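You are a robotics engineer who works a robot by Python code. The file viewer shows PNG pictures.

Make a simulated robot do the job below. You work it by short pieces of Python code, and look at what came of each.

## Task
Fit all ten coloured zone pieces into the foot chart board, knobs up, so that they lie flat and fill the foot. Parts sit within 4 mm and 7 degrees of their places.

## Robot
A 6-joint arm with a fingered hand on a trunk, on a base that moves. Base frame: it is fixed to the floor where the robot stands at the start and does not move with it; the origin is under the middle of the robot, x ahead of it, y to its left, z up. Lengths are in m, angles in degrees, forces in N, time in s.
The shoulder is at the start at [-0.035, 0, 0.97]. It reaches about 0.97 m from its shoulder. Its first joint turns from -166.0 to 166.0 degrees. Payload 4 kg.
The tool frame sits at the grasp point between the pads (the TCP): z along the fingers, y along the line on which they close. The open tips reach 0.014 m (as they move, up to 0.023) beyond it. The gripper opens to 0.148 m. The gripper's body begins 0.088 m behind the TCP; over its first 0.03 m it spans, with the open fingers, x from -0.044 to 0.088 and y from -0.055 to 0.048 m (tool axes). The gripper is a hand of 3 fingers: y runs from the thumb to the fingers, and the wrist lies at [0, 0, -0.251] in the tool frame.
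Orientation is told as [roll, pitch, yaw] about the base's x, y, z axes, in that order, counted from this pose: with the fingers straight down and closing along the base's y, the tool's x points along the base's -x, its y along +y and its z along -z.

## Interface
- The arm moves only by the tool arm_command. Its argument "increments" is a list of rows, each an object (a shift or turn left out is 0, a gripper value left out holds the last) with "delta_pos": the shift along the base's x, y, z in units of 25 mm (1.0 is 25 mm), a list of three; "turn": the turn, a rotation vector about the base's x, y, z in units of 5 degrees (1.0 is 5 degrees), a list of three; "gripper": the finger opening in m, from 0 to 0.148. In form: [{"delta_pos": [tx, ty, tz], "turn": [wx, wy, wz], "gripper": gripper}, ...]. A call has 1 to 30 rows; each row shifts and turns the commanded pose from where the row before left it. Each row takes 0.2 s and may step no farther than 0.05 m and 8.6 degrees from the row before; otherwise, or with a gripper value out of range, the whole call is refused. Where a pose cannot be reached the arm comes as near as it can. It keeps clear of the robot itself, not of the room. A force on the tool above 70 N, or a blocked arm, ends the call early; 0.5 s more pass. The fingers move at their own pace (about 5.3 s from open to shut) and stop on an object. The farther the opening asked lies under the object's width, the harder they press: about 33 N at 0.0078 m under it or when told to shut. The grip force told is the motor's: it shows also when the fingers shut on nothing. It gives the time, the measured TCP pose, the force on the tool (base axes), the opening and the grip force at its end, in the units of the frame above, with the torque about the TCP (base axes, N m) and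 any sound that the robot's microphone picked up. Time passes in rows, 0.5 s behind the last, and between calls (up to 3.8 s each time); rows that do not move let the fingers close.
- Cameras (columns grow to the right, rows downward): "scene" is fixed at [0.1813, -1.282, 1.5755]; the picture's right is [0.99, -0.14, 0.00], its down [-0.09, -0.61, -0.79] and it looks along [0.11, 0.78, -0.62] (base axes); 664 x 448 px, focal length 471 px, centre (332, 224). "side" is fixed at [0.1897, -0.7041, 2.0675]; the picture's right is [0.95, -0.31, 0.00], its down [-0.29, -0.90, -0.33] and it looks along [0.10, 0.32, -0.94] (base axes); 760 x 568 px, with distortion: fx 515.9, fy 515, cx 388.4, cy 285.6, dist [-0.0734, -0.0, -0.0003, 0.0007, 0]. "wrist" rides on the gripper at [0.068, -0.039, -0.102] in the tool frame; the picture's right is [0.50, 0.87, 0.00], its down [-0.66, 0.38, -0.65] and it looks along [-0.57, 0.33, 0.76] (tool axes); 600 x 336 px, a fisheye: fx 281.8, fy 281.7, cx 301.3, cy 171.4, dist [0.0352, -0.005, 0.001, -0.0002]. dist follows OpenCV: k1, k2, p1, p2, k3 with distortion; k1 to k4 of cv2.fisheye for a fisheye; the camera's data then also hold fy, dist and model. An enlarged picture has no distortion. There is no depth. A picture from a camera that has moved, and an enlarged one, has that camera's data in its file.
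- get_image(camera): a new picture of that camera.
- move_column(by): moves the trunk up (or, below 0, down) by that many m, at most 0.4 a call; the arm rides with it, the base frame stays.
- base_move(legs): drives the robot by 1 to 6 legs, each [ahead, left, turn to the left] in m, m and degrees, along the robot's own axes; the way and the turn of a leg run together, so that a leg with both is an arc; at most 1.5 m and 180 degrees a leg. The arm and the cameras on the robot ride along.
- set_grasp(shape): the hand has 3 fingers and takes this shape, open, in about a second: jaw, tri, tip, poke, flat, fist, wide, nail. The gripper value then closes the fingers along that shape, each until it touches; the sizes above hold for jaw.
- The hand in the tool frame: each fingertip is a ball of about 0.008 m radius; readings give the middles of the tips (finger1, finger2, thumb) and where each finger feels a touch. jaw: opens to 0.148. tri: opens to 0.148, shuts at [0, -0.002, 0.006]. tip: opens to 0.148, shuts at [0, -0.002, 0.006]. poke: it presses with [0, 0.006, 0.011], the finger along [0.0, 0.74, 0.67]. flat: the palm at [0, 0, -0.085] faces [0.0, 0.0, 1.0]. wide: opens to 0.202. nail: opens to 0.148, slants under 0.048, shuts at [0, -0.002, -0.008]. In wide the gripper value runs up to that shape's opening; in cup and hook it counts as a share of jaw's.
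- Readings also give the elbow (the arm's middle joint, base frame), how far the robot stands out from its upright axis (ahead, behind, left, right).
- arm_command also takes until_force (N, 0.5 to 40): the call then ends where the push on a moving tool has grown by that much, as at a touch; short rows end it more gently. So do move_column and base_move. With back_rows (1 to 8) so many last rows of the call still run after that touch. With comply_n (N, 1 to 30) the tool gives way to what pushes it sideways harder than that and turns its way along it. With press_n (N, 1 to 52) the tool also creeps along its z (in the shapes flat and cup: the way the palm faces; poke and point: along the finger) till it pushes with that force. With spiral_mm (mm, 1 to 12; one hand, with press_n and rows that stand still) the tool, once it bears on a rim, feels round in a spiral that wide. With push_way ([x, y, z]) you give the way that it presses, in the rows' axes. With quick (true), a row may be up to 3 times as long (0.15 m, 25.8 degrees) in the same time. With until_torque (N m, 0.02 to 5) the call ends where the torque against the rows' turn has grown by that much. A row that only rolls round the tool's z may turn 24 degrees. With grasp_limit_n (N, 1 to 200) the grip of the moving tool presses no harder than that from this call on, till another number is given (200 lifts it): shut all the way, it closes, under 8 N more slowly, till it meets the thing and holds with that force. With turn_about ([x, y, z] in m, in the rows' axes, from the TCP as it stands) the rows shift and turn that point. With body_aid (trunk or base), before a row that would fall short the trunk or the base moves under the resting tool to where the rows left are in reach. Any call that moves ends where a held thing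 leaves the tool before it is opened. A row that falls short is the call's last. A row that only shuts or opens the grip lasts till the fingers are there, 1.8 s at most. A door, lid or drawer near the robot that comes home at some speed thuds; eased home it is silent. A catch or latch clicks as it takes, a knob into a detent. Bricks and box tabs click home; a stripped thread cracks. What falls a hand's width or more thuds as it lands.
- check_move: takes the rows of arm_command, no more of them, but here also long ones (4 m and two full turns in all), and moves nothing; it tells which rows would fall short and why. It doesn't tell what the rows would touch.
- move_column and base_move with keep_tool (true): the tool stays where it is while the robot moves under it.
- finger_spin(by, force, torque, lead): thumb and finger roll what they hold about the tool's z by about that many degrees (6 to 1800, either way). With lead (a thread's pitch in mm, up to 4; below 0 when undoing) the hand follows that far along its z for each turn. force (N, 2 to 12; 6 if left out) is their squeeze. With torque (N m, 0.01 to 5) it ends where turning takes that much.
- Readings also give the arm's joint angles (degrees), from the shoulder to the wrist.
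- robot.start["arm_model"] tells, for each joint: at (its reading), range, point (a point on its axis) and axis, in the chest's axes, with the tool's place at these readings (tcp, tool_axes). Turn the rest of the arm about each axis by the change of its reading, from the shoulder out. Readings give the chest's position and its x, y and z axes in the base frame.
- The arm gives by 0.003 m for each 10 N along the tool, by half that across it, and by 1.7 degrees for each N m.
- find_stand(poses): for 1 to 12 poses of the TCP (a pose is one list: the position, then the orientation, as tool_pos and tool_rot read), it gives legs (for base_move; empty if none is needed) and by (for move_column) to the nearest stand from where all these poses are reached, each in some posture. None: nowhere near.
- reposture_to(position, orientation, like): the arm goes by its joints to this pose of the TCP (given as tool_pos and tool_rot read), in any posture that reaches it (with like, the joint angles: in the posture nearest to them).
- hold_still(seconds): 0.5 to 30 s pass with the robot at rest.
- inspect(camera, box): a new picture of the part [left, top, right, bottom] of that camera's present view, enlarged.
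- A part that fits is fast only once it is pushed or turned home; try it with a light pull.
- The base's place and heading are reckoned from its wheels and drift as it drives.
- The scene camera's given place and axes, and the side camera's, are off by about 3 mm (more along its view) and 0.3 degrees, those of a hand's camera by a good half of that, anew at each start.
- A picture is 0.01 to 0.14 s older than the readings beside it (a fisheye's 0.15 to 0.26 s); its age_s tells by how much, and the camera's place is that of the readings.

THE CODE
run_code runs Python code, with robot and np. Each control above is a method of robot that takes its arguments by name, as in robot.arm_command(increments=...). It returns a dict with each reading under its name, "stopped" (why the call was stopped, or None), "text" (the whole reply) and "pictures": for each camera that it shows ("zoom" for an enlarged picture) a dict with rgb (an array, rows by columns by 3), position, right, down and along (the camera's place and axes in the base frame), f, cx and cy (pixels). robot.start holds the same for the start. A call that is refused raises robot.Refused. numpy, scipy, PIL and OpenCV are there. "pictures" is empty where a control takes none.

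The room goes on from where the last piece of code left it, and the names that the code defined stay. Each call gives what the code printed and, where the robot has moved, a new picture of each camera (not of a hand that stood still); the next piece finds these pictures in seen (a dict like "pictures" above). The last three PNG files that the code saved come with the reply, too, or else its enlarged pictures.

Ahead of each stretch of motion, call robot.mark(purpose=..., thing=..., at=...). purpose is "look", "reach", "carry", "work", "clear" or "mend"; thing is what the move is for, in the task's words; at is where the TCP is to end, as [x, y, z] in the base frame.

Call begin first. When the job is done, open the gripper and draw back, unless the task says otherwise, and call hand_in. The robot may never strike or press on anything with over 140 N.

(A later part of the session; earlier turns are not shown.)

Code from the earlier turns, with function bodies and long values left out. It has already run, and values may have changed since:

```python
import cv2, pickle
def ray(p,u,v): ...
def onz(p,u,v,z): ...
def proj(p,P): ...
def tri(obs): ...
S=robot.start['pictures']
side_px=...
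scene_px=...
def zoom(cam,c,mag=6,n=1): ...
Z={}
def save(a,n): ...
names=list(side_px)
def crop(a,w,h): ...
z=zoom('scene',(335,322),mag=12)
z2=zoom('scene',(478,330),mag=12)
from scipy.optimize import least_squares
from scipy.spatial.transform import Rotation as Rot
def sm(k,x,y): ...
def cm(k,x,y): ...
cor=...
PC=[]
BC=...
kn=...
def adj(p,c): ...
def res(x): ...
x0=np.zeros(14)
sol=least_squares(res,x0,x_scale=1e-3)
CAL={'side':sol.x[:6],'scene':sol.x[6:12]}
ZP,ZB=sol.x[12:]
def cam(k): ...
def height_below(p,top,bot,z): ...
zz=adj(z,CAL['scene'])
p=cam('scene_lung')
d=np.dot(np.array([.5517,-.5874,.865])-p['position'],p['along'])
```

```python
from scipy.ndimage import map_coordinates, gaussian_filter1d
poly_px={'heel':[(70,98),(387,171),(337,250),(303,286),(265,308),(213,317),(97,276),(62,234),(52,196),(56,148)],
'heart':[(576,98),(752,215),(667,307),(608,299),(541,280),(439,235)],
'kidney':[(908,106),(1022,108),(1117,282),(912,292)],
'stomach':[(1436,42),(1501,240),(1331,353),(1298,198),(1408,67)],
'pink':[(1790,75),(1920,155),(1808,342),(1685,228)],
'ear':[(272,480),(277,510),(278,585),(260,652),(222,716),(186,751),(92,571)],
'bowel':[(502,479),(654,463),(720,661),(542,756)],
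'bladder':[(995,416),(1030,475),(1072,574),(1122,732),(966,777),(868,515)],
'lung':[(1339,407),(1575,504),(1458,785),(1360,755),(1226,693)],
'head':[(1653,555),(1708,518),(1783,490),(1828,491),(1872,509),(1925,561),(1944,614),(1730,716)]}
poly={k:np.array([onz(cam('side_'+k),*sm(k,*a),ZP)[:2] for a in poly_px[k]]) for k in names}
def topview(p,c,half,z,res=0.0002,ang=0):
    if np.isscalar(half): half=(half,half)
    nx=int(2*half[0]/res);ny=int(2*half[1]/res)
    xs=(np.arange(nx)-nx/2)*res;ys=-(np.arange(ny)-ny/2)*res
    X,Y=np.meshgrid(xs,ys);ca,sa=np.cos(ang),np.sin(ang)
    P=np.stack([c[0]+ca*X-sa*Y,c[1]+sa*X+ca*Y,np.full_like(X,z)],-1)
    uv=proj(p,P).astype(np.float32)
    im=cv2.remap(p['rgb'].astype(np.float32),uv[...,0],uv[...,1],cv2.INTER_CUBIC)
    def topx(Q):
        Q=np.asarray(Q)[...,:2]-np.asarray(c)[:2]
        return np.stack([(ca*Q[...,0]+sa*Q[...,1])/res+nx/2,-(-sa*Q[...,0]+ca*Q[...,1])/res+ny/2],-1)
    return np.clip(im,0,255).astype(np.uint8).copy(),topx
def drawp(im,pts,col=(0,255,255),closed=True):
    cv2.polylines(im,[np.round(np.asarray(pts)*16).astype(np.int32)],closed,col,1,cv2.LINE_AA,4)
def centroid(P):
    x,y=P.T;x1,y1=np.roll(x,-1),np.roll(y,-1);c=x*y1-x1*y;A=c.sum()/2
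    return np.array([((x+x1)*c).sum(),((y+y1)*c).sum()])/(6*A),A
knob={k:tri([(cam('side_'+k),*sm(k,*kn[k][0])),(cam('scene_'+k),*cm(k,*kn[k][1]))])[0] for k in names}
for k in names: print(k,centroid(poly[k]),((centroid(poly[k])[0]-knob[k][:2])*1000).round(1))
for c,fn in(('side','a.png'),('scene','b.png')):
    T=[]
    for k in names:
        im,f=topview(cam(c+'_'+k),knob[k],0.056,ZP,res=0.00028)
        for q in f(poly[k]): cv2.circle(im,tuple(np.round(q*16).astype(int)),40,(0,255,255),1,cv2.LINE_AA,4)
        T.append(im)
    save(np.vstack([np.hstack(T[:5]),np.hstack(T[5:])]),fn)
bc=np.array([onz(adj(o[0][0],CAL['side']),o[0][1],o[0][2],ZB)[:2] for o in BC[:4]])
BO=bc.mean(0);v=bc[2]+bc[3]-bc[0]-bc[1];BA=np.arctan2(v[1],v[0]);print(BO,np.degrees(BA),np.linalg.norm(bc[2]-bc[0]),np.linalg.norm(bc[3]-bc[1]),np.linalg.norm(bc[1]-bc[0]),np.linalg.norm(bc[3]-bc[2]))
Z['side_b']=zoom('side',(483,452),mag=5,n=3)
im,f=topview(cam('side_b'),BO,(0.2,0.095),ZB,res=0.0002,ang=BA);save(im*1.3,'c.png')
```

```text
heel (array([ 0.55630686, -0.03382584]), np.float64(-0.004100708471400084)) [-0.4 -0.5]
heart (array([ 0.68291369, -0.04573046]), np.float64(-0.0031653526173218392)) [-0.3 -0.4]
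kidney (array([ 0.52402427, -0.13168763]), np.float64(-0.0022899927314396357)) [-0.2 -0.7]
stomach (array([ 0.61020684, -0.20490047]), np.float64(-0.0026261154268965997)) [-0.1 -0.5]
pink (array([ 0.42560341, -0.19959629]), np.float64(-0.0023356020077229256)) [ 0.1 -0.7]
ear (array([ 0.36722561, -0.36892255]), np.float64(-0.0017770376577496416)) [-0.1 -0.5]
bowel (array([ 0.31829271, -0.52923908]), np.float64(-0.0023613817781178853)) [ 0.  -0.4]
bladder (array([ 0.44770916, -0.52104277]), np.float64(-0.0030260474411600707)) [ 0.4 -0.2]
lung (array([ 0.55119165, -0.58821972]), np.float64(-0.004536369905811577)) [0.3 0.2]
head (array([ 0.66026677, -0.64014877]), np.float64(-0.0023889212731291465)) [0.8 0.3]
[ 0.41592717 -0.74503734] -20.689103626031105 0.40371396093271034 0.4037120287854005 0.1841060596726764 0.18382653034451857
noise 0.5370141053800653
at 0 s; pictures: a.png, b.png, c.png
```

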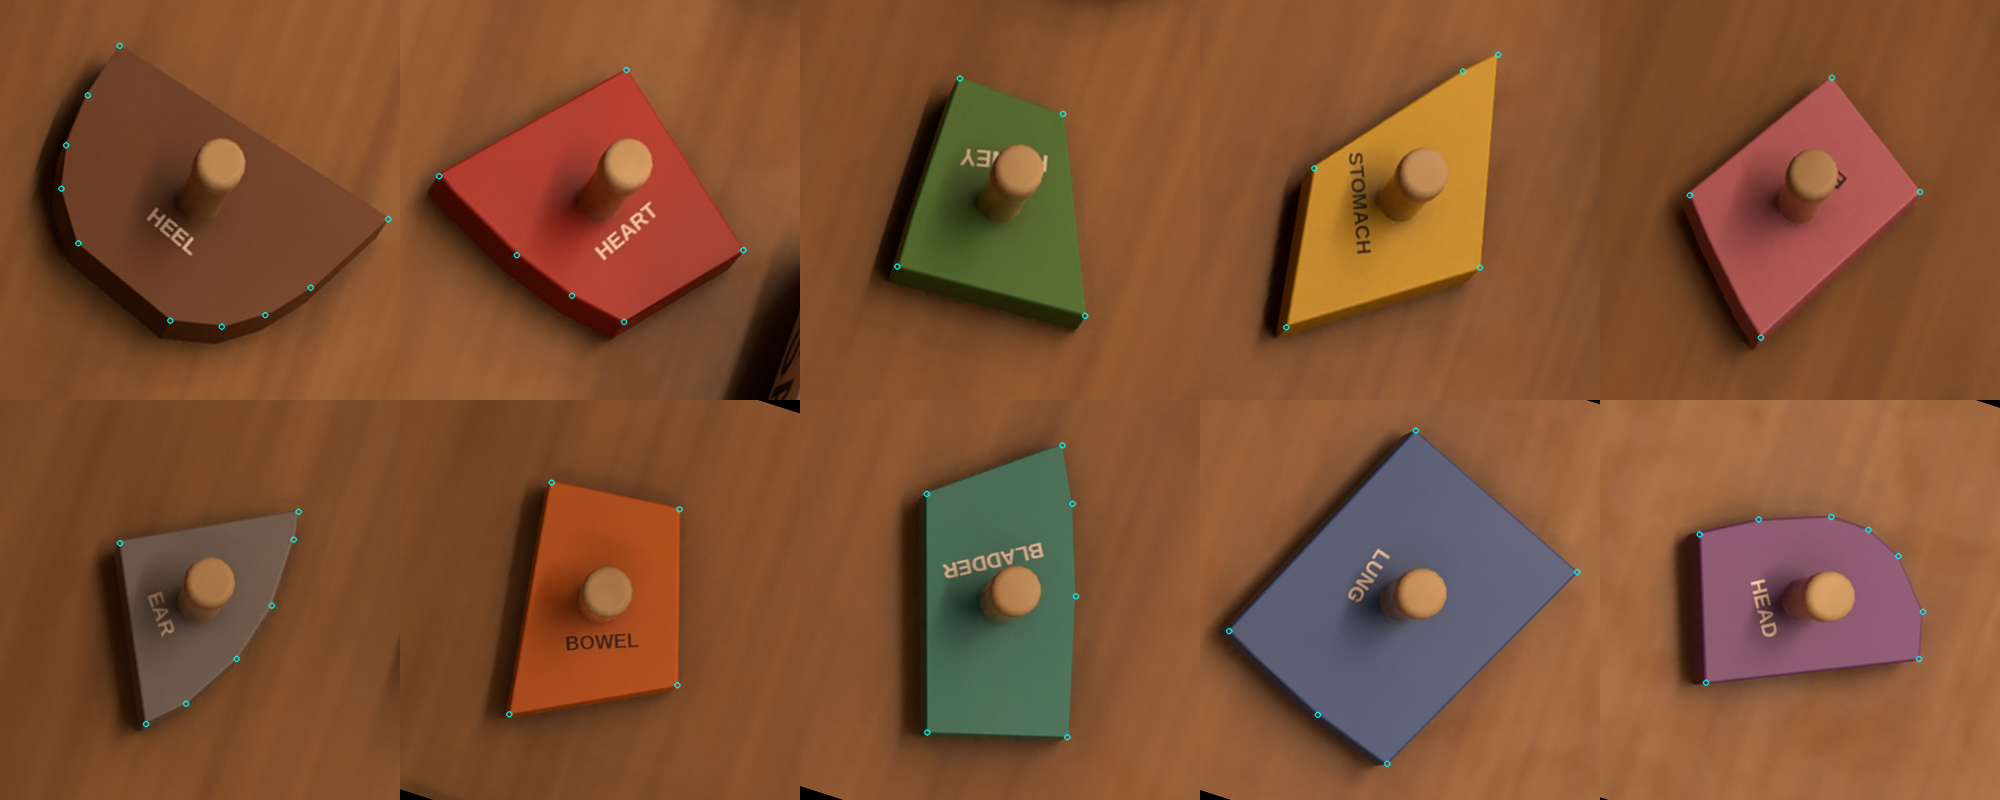

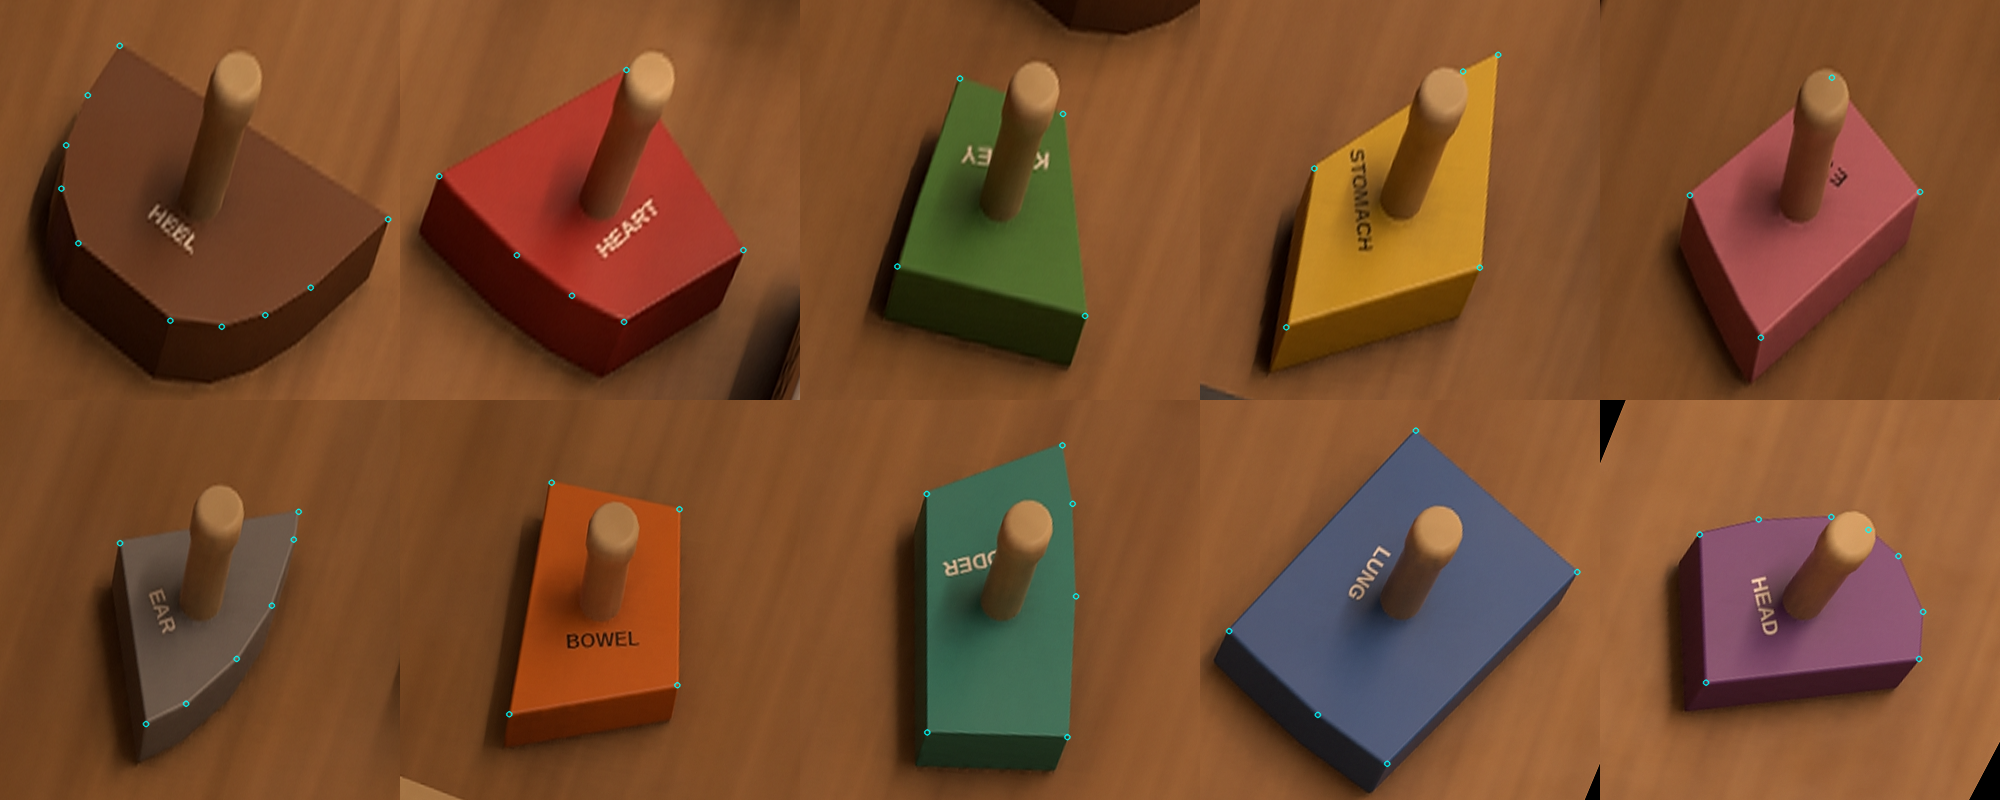

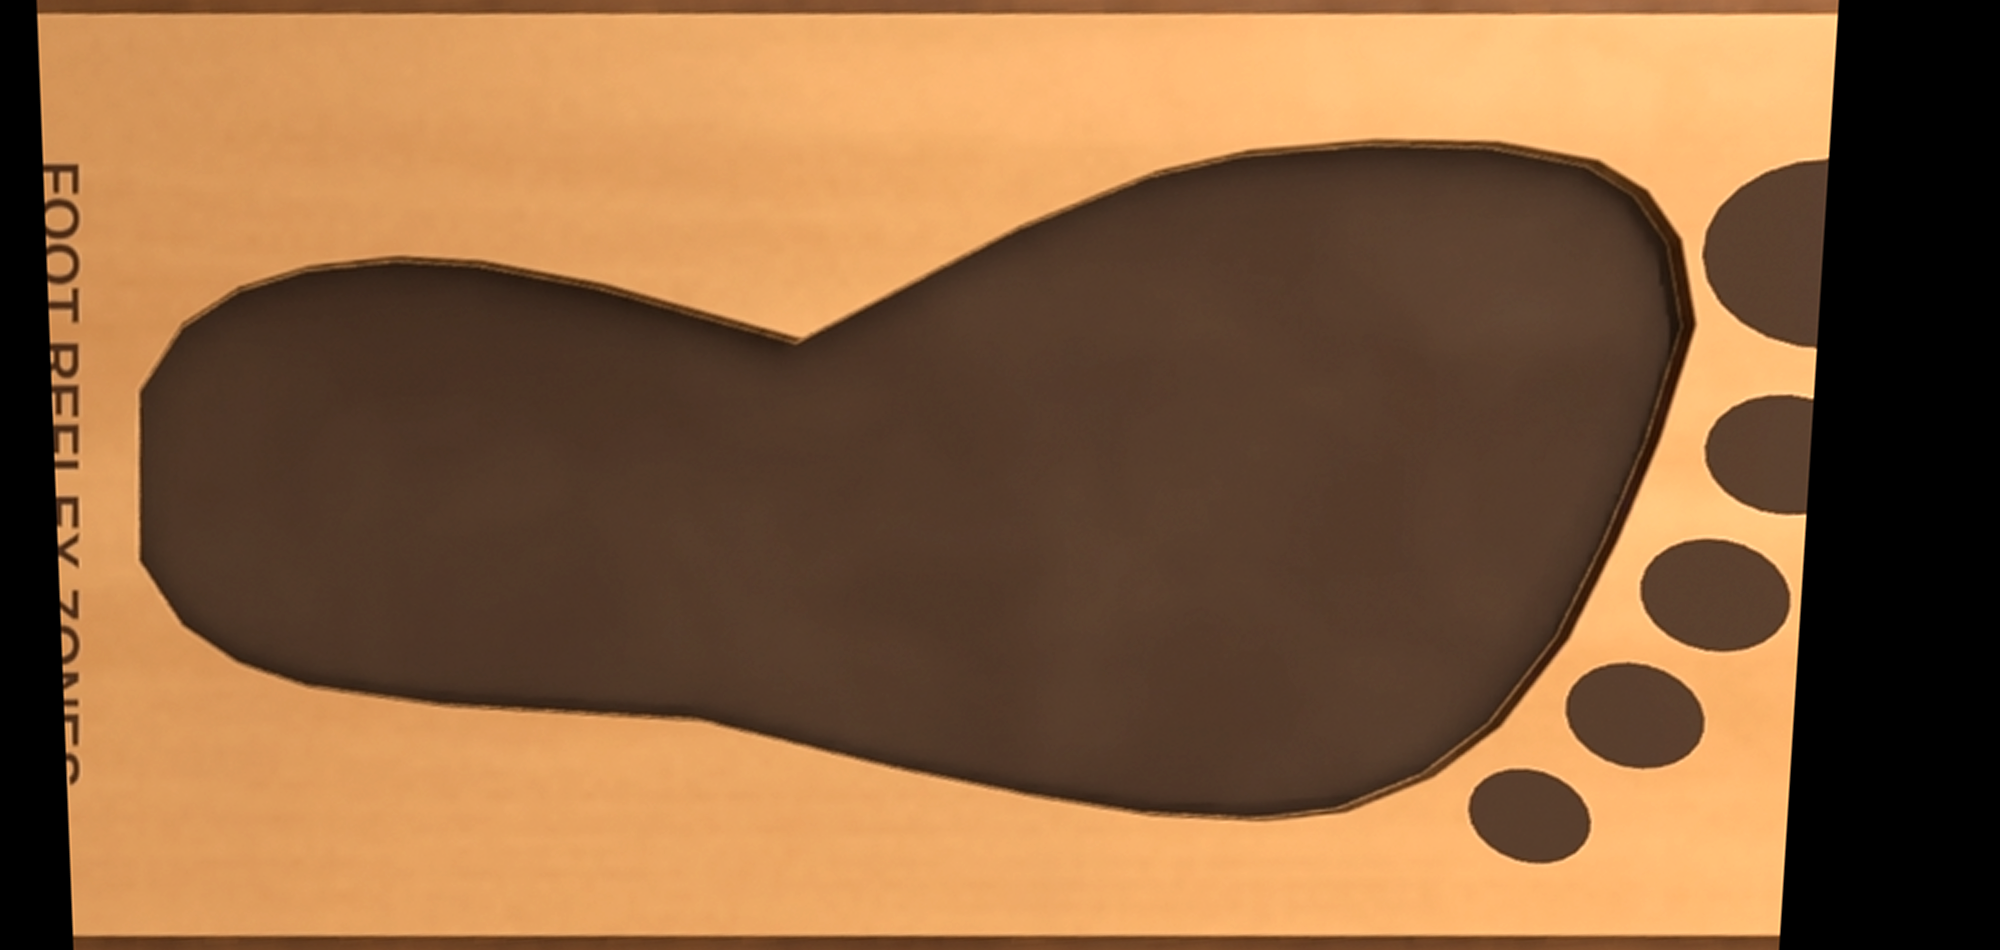

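```python
foot_px=np.array([(139,390),(182,324),(238,287),(306,266),(398,256),(488,261),(604,283),(801,338),(1018,227),(1157,170),(1248,149),(1375,139),(1499,142),(1599,160),(1648,190),(1682,239),(1696,324),(1662,436),(1619,540),(1569,639),(1502,725),(1435,776),(1346,811),(1264,821),(1146,815),(1022,795),(890,767),(702,720),(441,707),(306,686),(238,662),(182,625),(139,560)],float)
foot=np.stack([(foot_px[:,0]-1000)*.0002,-(foot_px[:,1]-475)*.0002],-1)
print(centroid(foot),sum(centroid(poly[k])[1] for k in names))
txt=dict(heel=-39,heart=40,kidney=177,stomach=-85,pink=140,ear=-73,bowel=2,bladder=191,lung=-122,head=-77)
def R2(a): return np.array([[np.cos(a),-np.sin(a)],[np.sin(a),np.cos(a)]])
C0={k:centroid(poly[k])[0] for k in names}
loc={k:(poly[k]-C0[k])@R2(np.radians(-90-txt[k])).T for k in names}
im=np.full((900,1600,3),255,np.uint8)
def f2(P,o=(800,300)): return np.stack([P[:,0]*4000+o[0],-P[:,1]*4000+o[1]],-1)
im=np.full((1450,2000,3),255,np.uint8)
drawp(im,f2(foot),(0,0,0))
for i,k in enumerate(names):
    o=(200+400*(i%5),820+400*(i//5));drawp(im,f2(loc[k],o),(200,0,0));cv2.putText(im,k,(o[0]-40,o[1]),0,0.8,(0,0,0),2)
    P=f2(loc[k],o)
    for a,b in zip(P,np.roll(P,-1,0)): cv2.putText(im,'%.0f'%(np.linalg.norm(a-b)/4),tuple(((a+b)/2).astype(int)),0,0.5,(0,0,200),1)
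save(im,'a.png')
```

```text
(array([-0.00624622, -0.00136425]), np.float64(-0.030336580000000002)) -0.028607529310749405
at 0 s; pictures: a.png
```

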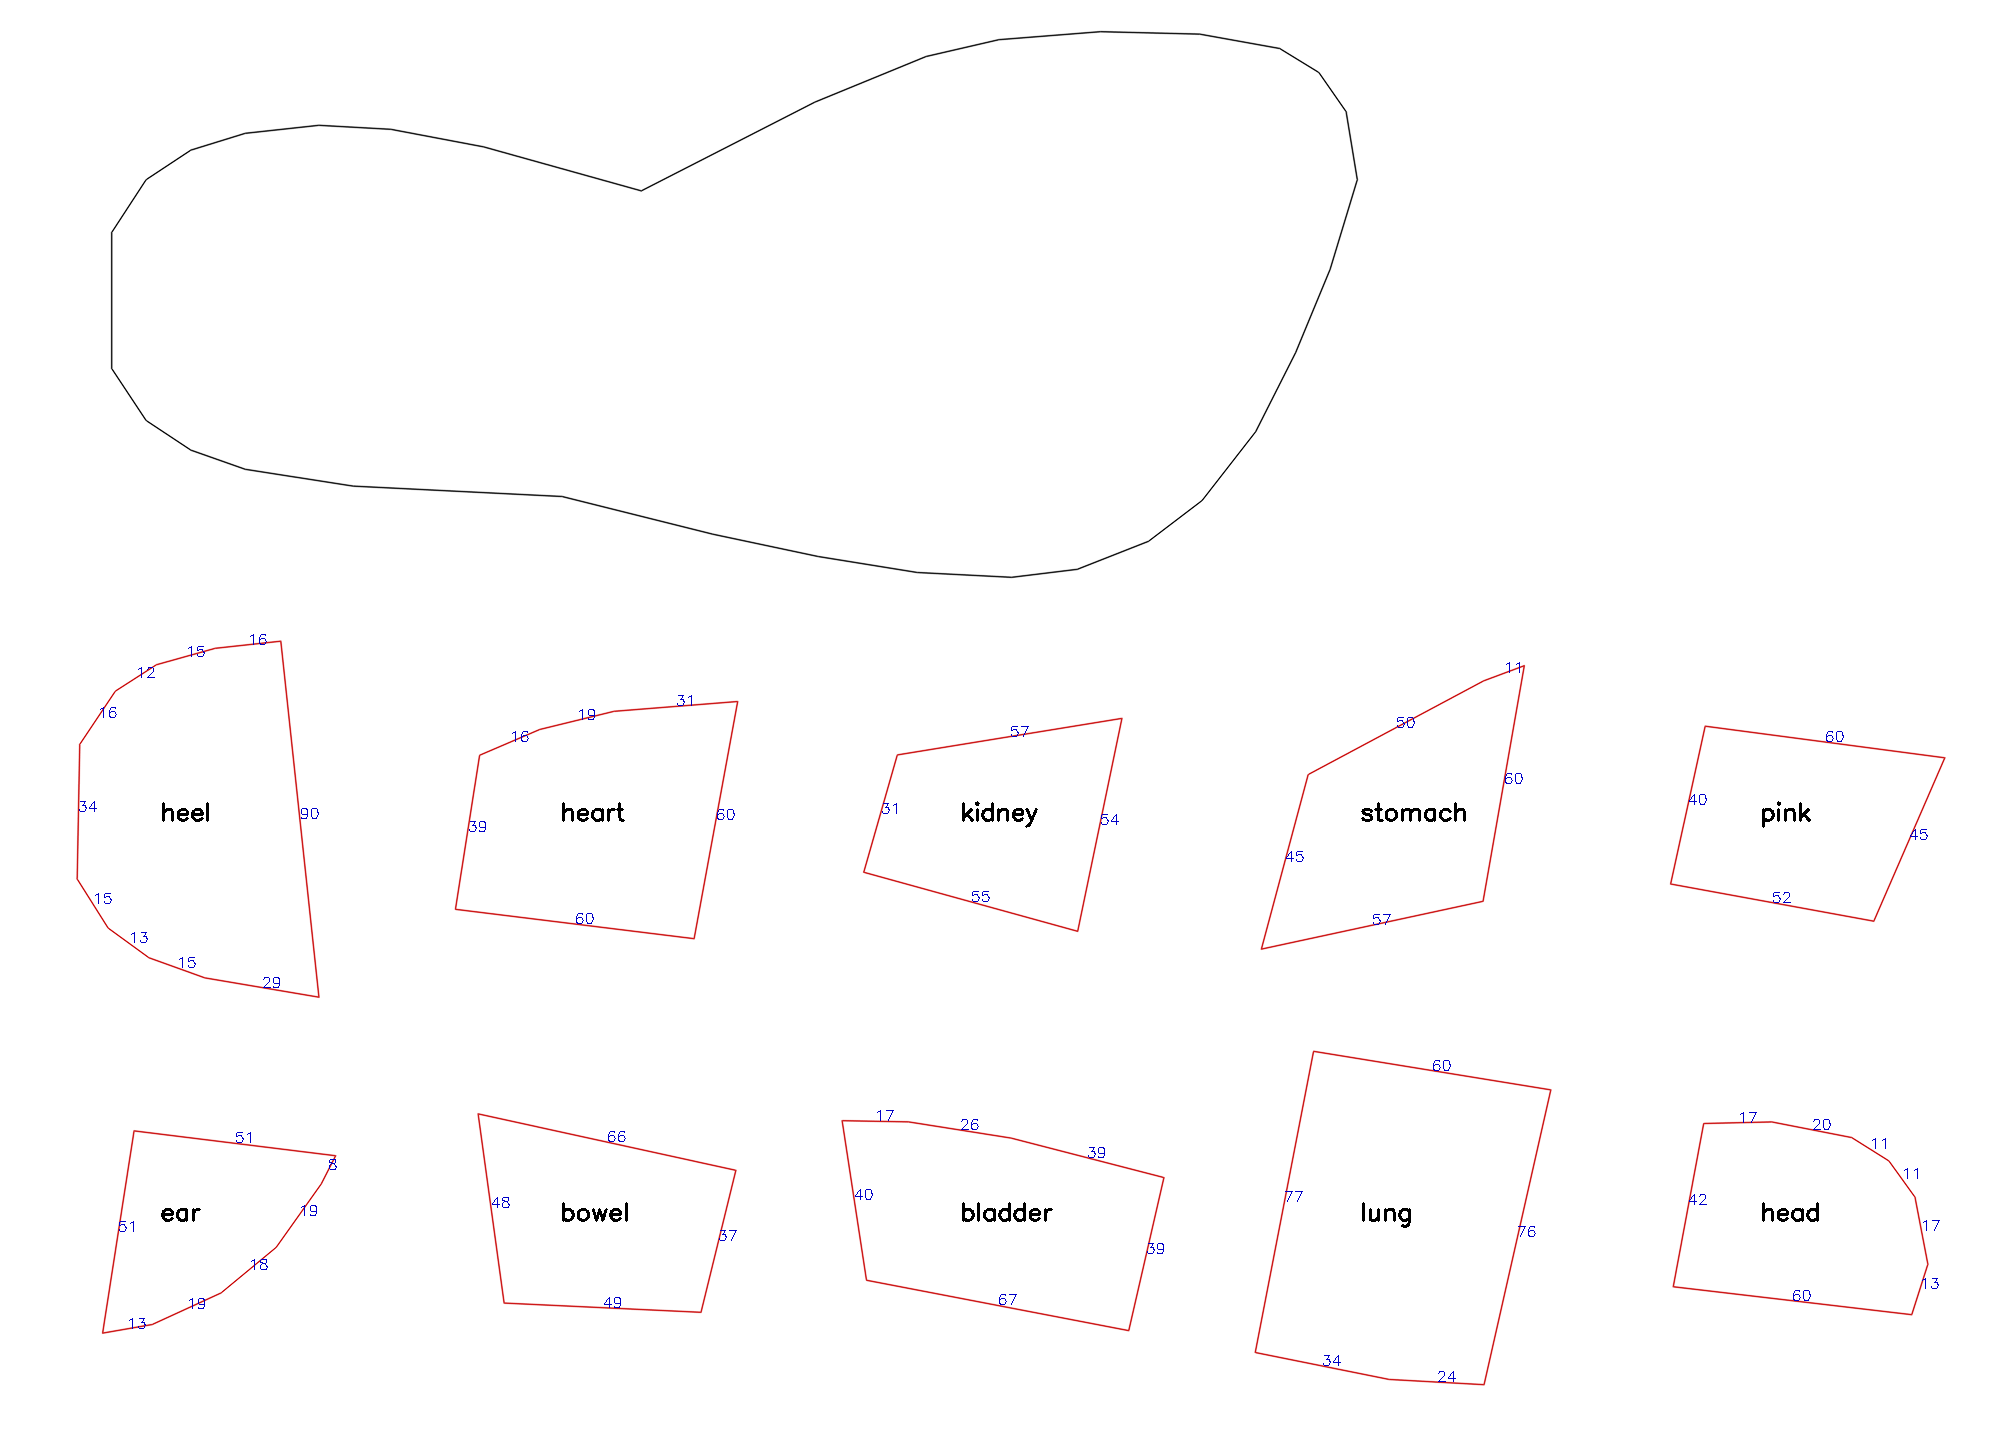

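```python
init=dict(heel=(238,308),bladder=(473,237),bowel=(458,400),stomach=(735,240),kidney=(701,441),heart=(985,151),lung=(930,413),head=(1225,136),pink=(1192,302),ear=(1128,460))
# sub-pixel refinement of outlines
def samp(P,step=0.002,margin=0.002):
    pts=[];nr=[];idx=[]
    sg=np.sign(centroid(P)[1])
    for i,(a,b) in enumerate(zip(P,np.roll(P,-1,0))):
        L=np.linalg.norm(b-a);t=(b-a)/L;n=sg*np.array([t[1],-t[0]])
        m=max(1,int((L-2*margin)/step)+1)
        for s in (np.linspace(margin,L-margin,m) if m>1 else [L/2]): pts.append(a+t*s);nr.append(n);idx.append(i)
    return np.array(pts),np.array(nr),np.array(idx)
def edge_off(p,pts,nr,z,w=0.0012,st=0.00005,sig=2):
    s=np.arange(-w,w+1e-9,st)
    Q=pts[:,None,:]+nr[:,None,:]*s[None,:,None]
    uv=proj(p,np.concatenate([Q,np.full(Q.shape[:2]+(1,),z)],-1))
    pr=np.stack([map_coordinates(p['rgb'][...,c].astype(float),[uv[...,1],uv[...,0]],order=1) for c in range(3)],-1)
    g=np.linalg.norm(gaussian_filter1d(pr,sig,axis=1,order=1),axis=-1)
    j=g.argmax(1);return s[j],g.max(1)
for k in names:
    pts,nr,idx=samp(poly[k])
    for c in('side','scene'):
        o,g=edge_off(cam(c+'_'+k),pts,nr,ZP)
        print(k,c,[round(np.median(o[idx==i])*1000,2) for i in range(len(poly[k]))])
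    if k in('pink','lung','kidney','heart','bowel'):
        o,g=edge_off(cam('side_'+k),pts,nr,ZP)
        i=dict(pink=2,lung=3,kidney=0,heart=4,bowel=1)[k]
        if k=='kidney': i=3
        print('   ',(o[idx==i]*1000).round(1))
```

```text
heel side [np.float64(0.4), np.float64(0.25), np.float64(0.25), np.float64(-0.1), np.float64(-0.33), np.float64(-0.0), np.float64(0.2), np.float64(0.05), np.float64(0.4), np.float64(0.35)]
heel scene [np.float64(0.7), np.float64(0.25), np.float64(0.3), np.float64(-0.2), np.float64(-0.5), np.float64(-0.3), np.float64(-0.05), np.float64(-0.25), np.float64(0.3), np.float64(0.25)]
heart side [np.float64(-0.0), np.float64(-0.1), np.float64(-0.15), np.float64(-0.3), np.float64(-0.2), np.float64(0.1)]
heart scene [np.float64(0.35), np.float64(0.12), np.float64(-0.1), np.float64(-0.33), np.float64(-0.28), np.float64(0.4)]
    [-0.3 -0.2 -0.3 -0.4 -0.2 -0.2 -0.2 -0.2 -0.2 -0.2 -0.2  0.1 -0.2 -0.5]
kidney side [np.float64(0.25), np.float64(0.35), np.float64(-0.1), np.float64(0.3)]
kidney scene [np.float64(0.12), np.float64(0.5), np.float64(-0.03), np.float64(0.25)]
    [-0.2 -0.1  0.   0.1  0.1  0.4  0.4  0.3  0.3  0.3  0.2  0.3  0.3  0.4
  0.3  0.3  0.4  0.3  0.2  0.2  0.3  0.2  0.1  0.1  0.1  0.9]
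stomach side [np.float64(-0.05), np.float64(-0.05), np.float64(-0.1), np.float64(0.4), np.float64(0.17)]
stomach scene [np.float64(0.22), np.float64(-0.0), np.float64(-0.3), np.float64(0.45), np.float64(0.22)]
pink side [np.float64(0.1), np.float64(-0.1), np.float64(0.75), np.float64(0.57)]
pink scene [np.float64(0.25), np.float64(0.1), np.float64(0.55), np.float64(0.35)]
    [-0.   0.2  0.3  0.5  0.7  0.8  0.8  0.7  0.8  0.8  0.8  0.8  0.8  0.8
  0.8  0.7  0.5  0.4  0.3  0.2  0. ]
ear side [np.float64(-0.05), np.float64(-0.15), np.float64(0.05), np.float64(-0.0), np.float64(-0.3), np.float64(0.15), np.float64(0.47)]
ear scene [np.float64(0.27), np.float64(0.1), np.float64(0.35), np.float64(0.3), np.float64(-0.05), np.float64(-0.1), np.float64(0.37)]
bowel side [np.float64(0.35), np.float64(0.15), np.float64(0.05), np.float64(0.25)]
bowel scene [np.float64(0.3), np.float64(0.3), np.float64(0.25), np.float64(0.2)]
    [-0.   0.1  0.1  0.1  0.1  0.   0.1  0.1  0.1  0.1  0.1  0.1  0.2  0.1
  0.1  0.1  0.1  0.2  0.1  0.1  0.1  0.2  0.2]
bladder side [np.float64(-0.15), np.float64(-0.2), np.float64(0.05), np.float64(-0.08), np.float64(0.05), np.float64(0.3)]
bladder scene [np.float64(-0.05), np.float64(-0.15), np.float64(0.07), np.float64(-0.13), np.float64(-0.0), np.float64(0.55)]
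lung side [np.float64(0.15), np.float64(0.25), np.float64(0.1), np.float64(0.1), np.float64(0.25)]
lung scene [np.float64(0.25), np.float64(-0.15), np.float64(0.2), np.float64(0.1), np.float64(0.5)]
    [-0.1 -0.   0.1  0.  -0.   0.1  0.2  0.1  0.1  0.2  0.2  0.3  0.2  0.1
  0.  -0. ]
head side [np.float64(-0.0), np.float64(-0.25), np.float64(-0.23), np.float64(-0.35), np.float64(-0.4), np.float64(-0.4), np.float64(-0.1), np.float64(-0.15)]
head scene [np.float64(0.1), np.float64(0.15), np.float64(0.15), np.float64(0.3), np.float64(0.25), np.float64(-0.1), np.float64(-0.05), np.float64(-0.3)]
at 0 s; pictures: none, as the robot has not moved
```

```python
P=poly['pink'];pts,nr,idx=samp(P)
poly['pink']=np.array([P[0],P[1],P[2],P[2]+(P[3]-P[2])*.25+nr[idx==2][0]*.0008,P[2]+(P[3]-P[2])*.72+nr[idx==2][0]*.0008,P[3]])
def refine(P,cams,z):
    pts,nr,idx=samp(P,0.001);lines=[]
    O=[edge_off(c,pts,nr,z,w=0.001)[0] for c in cams]
    for i in range(len(P)):
        a,b=P[i],P[(i+1)%len(P)];L=np.linalg.norm(b-a);t=(b-a)/L;n=nr[idx==i][0]
        s=np.tile((pts[idx==i]-a)@t/L,len(cams));o=np.concatenate([q[idx==i] for q in O])
        r=least_squares(lambda x:np.r_[(x[0]*(1-s)+x[1]*s-o)/0.0002,(x[0]-x[1])/(0.0005 if L>.022 else .00005)],[0,0],loss='soft_l1',x_scale=1e-3).x
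        lines.append((a+n*r[0],b+n*r[1]))
    out=[]
    for i in range(len(P)):
        (a,b),(c,d)=lines[i-1],lines[i]
        t1=(b-a)/np.linalg.norm(b-a);t2=(d-c)/np.linalg.norm(d-c)
        if abs(t1[0]*t2[1]-t1[1]*t2[0])>0.6:
            s=np.linalg.solve(np.array([t1,-t2]).T,c-b);out.append(b+t1*s[0])
        else: out.append((b+c)/2)
    return np.array(out)
for k in names: poly[k]=refine(poly[k],[cam('side_'+k),cam('scene_'+k)],ZP)
C0={k:centroid(poly[k])[0] for k in names}
shape={k:poly[k]-C0[k] for k in names}
def sdist(Q,P):
    A=P;B=np.roll(P,-1,0);D=B-A
    t=np.clip(((Q[:,None]-A)*D).sum(-1)/(D*D).sum(-1),0,1)
    d=np.linalg.norm(Q[:,None]-(A+t[...,None]*D),axis=-1).min(1)
    x,y=Q[:,0:1],Q[:,1:2]
    c=((A[:,1]>y)!=(B[:,1]>y))&(x<D[:,0]*(y-A[:,1])/np.where(D[:,1]==0,1e-12,D[:,1])+A[:,0])
    return np.where(c.sum(1)%2==1,-d,d)
def place(k,q): return shape[k]@R2(q[2]).T+q[:2]
q0=np.array([[(init[k][0]-800)/4000,-(init[k][1]-300)/4000,np.radians(-90-txt[k])] for k in names])
SP={k:samp(shape[k],0.003,0.004)[0] for k in names}
def assign(q):
    out=[]
    for i,k in enumerate(names):
        Q=SP[k]@R2(q[i,2]).T+q[i,:2]
        D=np.array([sdist(Q,place(m,q[j])) if j!=i else np.full(len(Q),9) for j,m in enumerate(names)]+[-sdist(Q,foot)])
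        out.append(D.argmin(0))
    return out
def res2(x):
    q=x[:30].reshape(10,3);r=[]
    for i,k in enumerate(names):
        Q=SP[k]@R2(q[i,2]).T+q[i,:2]
        for j in np.unique(AS[i]):
            m=AS[i]==j
            r.append(-sdist(Q[m],foot)-x[31] if j==10 else sdist(Q[m],place(names[j],q[j]))-x[30])
    return np.concatenate(r)*1000
x=np.r_[q0.ravel(),.001,.001]
for it in range(2):
    AS=assign(x[:30].reshape(10,3));s2=least_squares(res2,x,x_scale=1e-3,loss='soft_l1',f_scale=.3);x=s2.x
print('gaps',x[30:]*1000,'rms',s2.fun.std())
LAY={k:x[:30].reshape(10,3)[i] for i,k in enumerate(names)}
def wrap(a): return (a+180)%360-180
def b2w(P): return np.asarray(P)@R2(BA).T+BO
im,f=topview(cam('side_b'),BO,(0.2,0.095),ZB,res=0.0002,ang=BA)
for k in names:
    drawp(im,f(b2w(place(k,LAY[k]))));c=f(b2w(LAY[k][:2])).astype(int);cv2.circle(im,tuple(c),37,(255,255,0),1);cv2.putText(im,k,(c[0]-40,c[1]+60),0,.8,(255,255,255),2)
    print(k,C0[k].round(4),'->',b2w(LAY[k][:2]).round(4),'turn',round(wrap(np.degrees(LAY[k][2]+BA)),1))
save(im,'a.png')
```

```text
gaps [1.29330568 0.69356214] rms 0.10539110543734893
heel [ 0.5565 -0.0335] -> [ 0.2835 -0.6971] turn -71.1
heart [ 0.683  -0.0455] -> [ 0.4729 -0.7267] turn -151.0
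kidney [ 0.5241 -0.1316] -> [ 0.3811 -0.7686] turn 74.5
stomach [ 0.6104 -0.2047] -> [ 0.4068 -0.7258] turn -25.5
pink [ 0.4254 -0.1995] -> [ 0.5089 -0.7796] turn 110.6
ear [ 0.3672 -0.3687] -> [ 0.4786 -0.8122] turn -39.8
bowel [ 0.3183 -0.5291] -> [ 0.328  -0.7388] turn -113.3
bladder [ 0.4477 -0.5209] -> [ 0.3462 -0.7006] turn 56.4
lung [ 0.5511 -0.5881] -> [ 0.4371 -0.7826] turn 13.1
head [ 0.6603 -0.6402] -> [ 0.5303 -0.7436] turn -33.6
at 0 s; pictures: a.png
```

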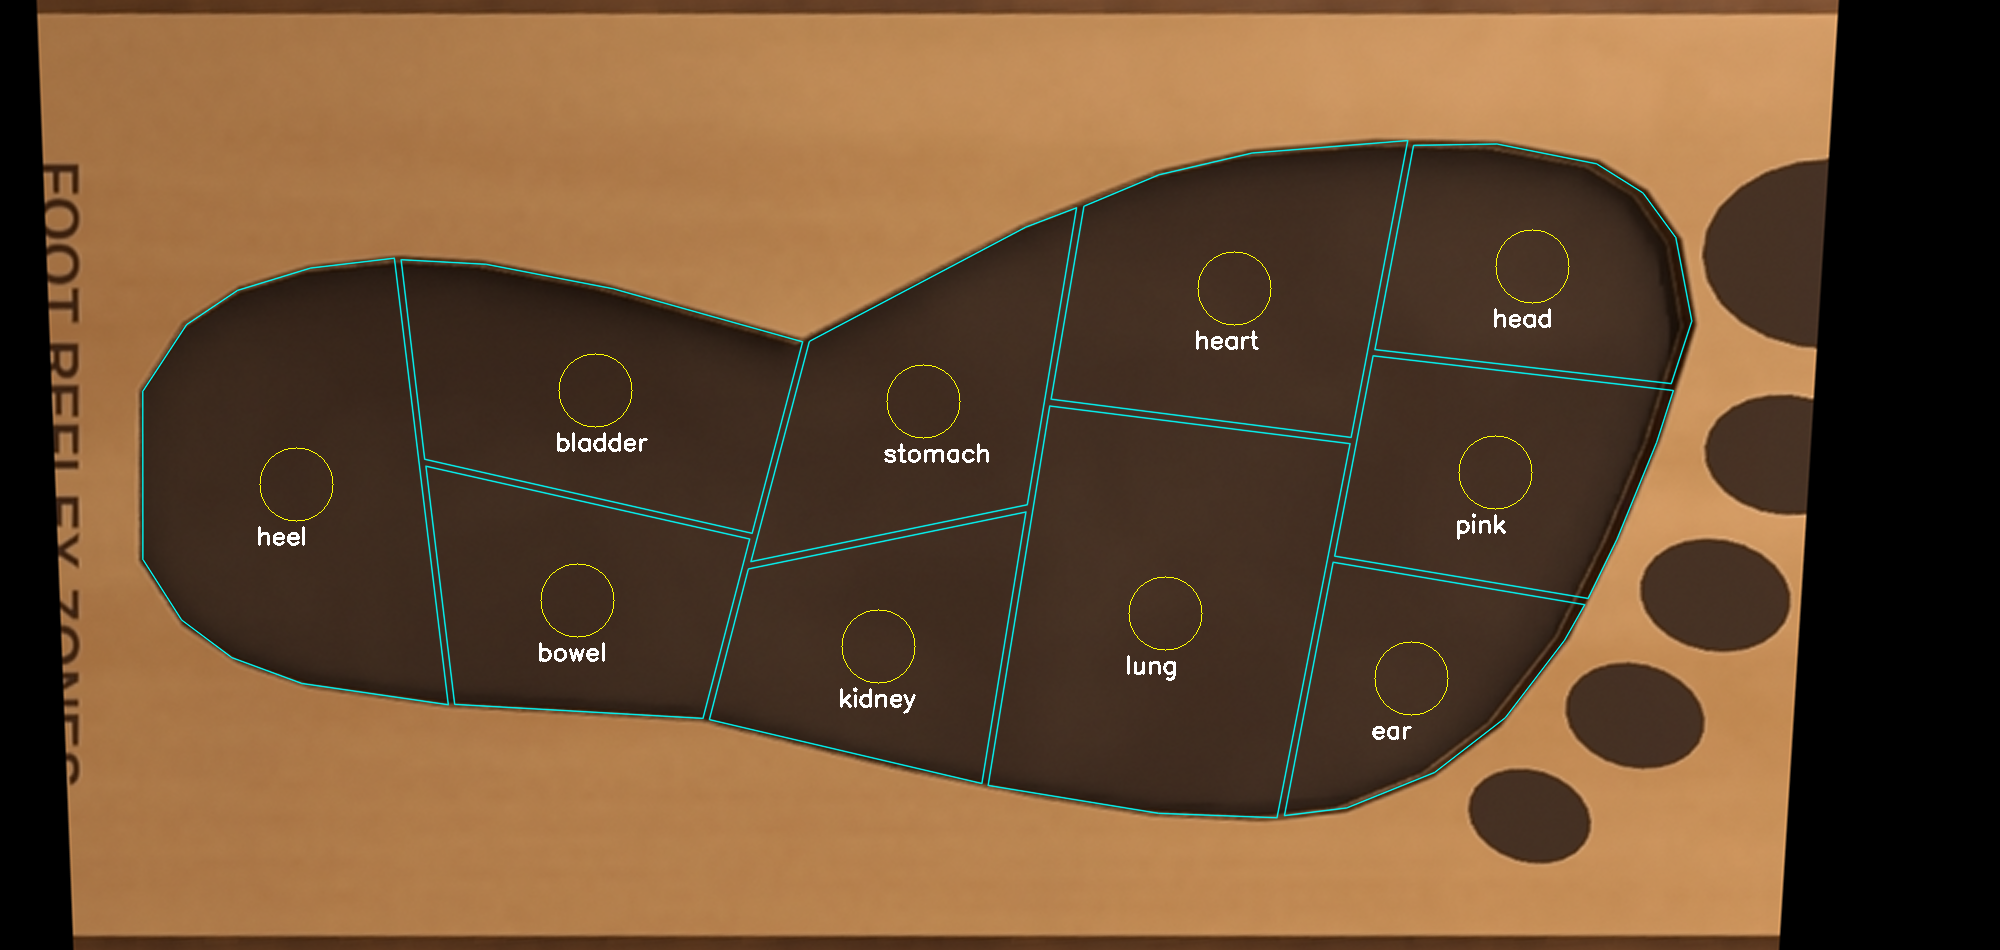

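```python
print('belly',tri([(S['side'],212,258),(S['scene'],177,205)]))
print('knee',tri([(S['side'],318,297),(S['scene'],266,295)]),tri([(S['side'],305,245),(S['scene'],264,256)]))
print('col',tri([(S['side'],212,205),(S['scene'],193,122)]))
TG={k:b2w(LAY[k][:2]) for k in names}
poses=[[*C0[k],0.875,0,0,0] for k in('heart','heel','head','ear','pink','bowel')]+[[*TG[k],0.885,0,0,0] for k in('heel','head','pink','ear')]+[[*C0['head'],0.95,0,0,0],[*C0['heart'],0.95,0,0,0]]
r=robot.find_stand(poses=[[float(a) for a in p] for p in poses]);print(r)
a=robot.inspect(camera='wrist',box=[0,0,300,336])['pictures']['zoom']['rgb']
b=robot.inspect(camera='wrist',box=[150,130,400,336])['pictures']['zoom']['rgb']
save(np.hstack([a,b])*1.8,'a.png')
save(robot.inspect(camera='scene',box=[100,150,400,448])['pictures']['zoom']['rgb']*1.8,'b.png')
save(robot.inspect(camera='scene',box=[370,85,550,255])['pictures']['zoom']['rgb']*1.3,'c.png')
print('funnel',tri([(S['side'],561,149),(S['scene'],497,107)]))
print('bowl',tri([(S['side'],560,300),(S['scene'],500,222)]))
print('block',tri([(S['side'],444,300),(S['scene'],383,218)]),tri([(S['side'],498,300),(S['scene'],437,223)]),tri([(S['side'],445,252),(S['scene'],388,188)]))
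print('rack',tri([(S['side'],491,85),(S['scene'],442,98)]))
print('box',tri([(S['side'],516,206),(S['scene'],457,171)]))
```

```text
belly (array([-0.12649485, -0.01004481,  0.70074814]), [array([-1.2,  0.4]), array([ 1.2, -0.1])])
knee (array([ 0.12107725, -0.08828301,  0.33413663]), [array([-1.3,  0.4]), array([ 1.3, -0.2])]) (array([0.12454034, 0.11928844, 0.33696969]), [array([-2.2,  0.7]), array([ 2.1, -0.3])])
col (array([-0.0306499 , -0.01840353,  0.98399621]), [array([ 0.5, -0.1]), array([-0.5, -0. ])])
{'stopped': None, 'text': 'legs: [[0.15, -0.375, 0.0], [0.0, 0.0, -30.0]]\nby: 0.0', 'legs': [[0.15, -0.375, 0.0], [0.0, 0.0, -30.0]], 'by': 0.0, 'pictures': {}}
funnel (array([ 0.79657315, -0.15663127,  1.03631756]), [array([ 0.5, -0.1]), array([-0.5,  0.1])])
bowl (array([ 0.69775713, -0.47289256,  0.89556142]), [array([ 0.3, -0. ]), array([-0.3,  0. ])])
block (array([ 0.43915541, -0.37879657,  0.86466161]), [array([ 0.8, -0.1]), array([-0.8,  0.1])]) (array([ 0.56473887, -0.42003058,  0.86660393]), [array([ 0.6, -0.1]), array([-0.7,  0.1])]) (array([ 0.48122742, -0.2623005 ,  0.87329212]), [array([ 0.1, -0. ]), array([-0.1, -0. ])])
rack (array([0.75750566, 0.14268935, 0.93796377]), [array([ 0.5, -0.1]), array([-0.4,  0.1])])
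box (array([ 0.70403621, -0.19168159,  0.86407984]), [array([-1. ,  0.2]), array([ 0.9, -0.2])])
at 0 s; pictures: scene, wrist, side, a.png, b.png, c.png
```

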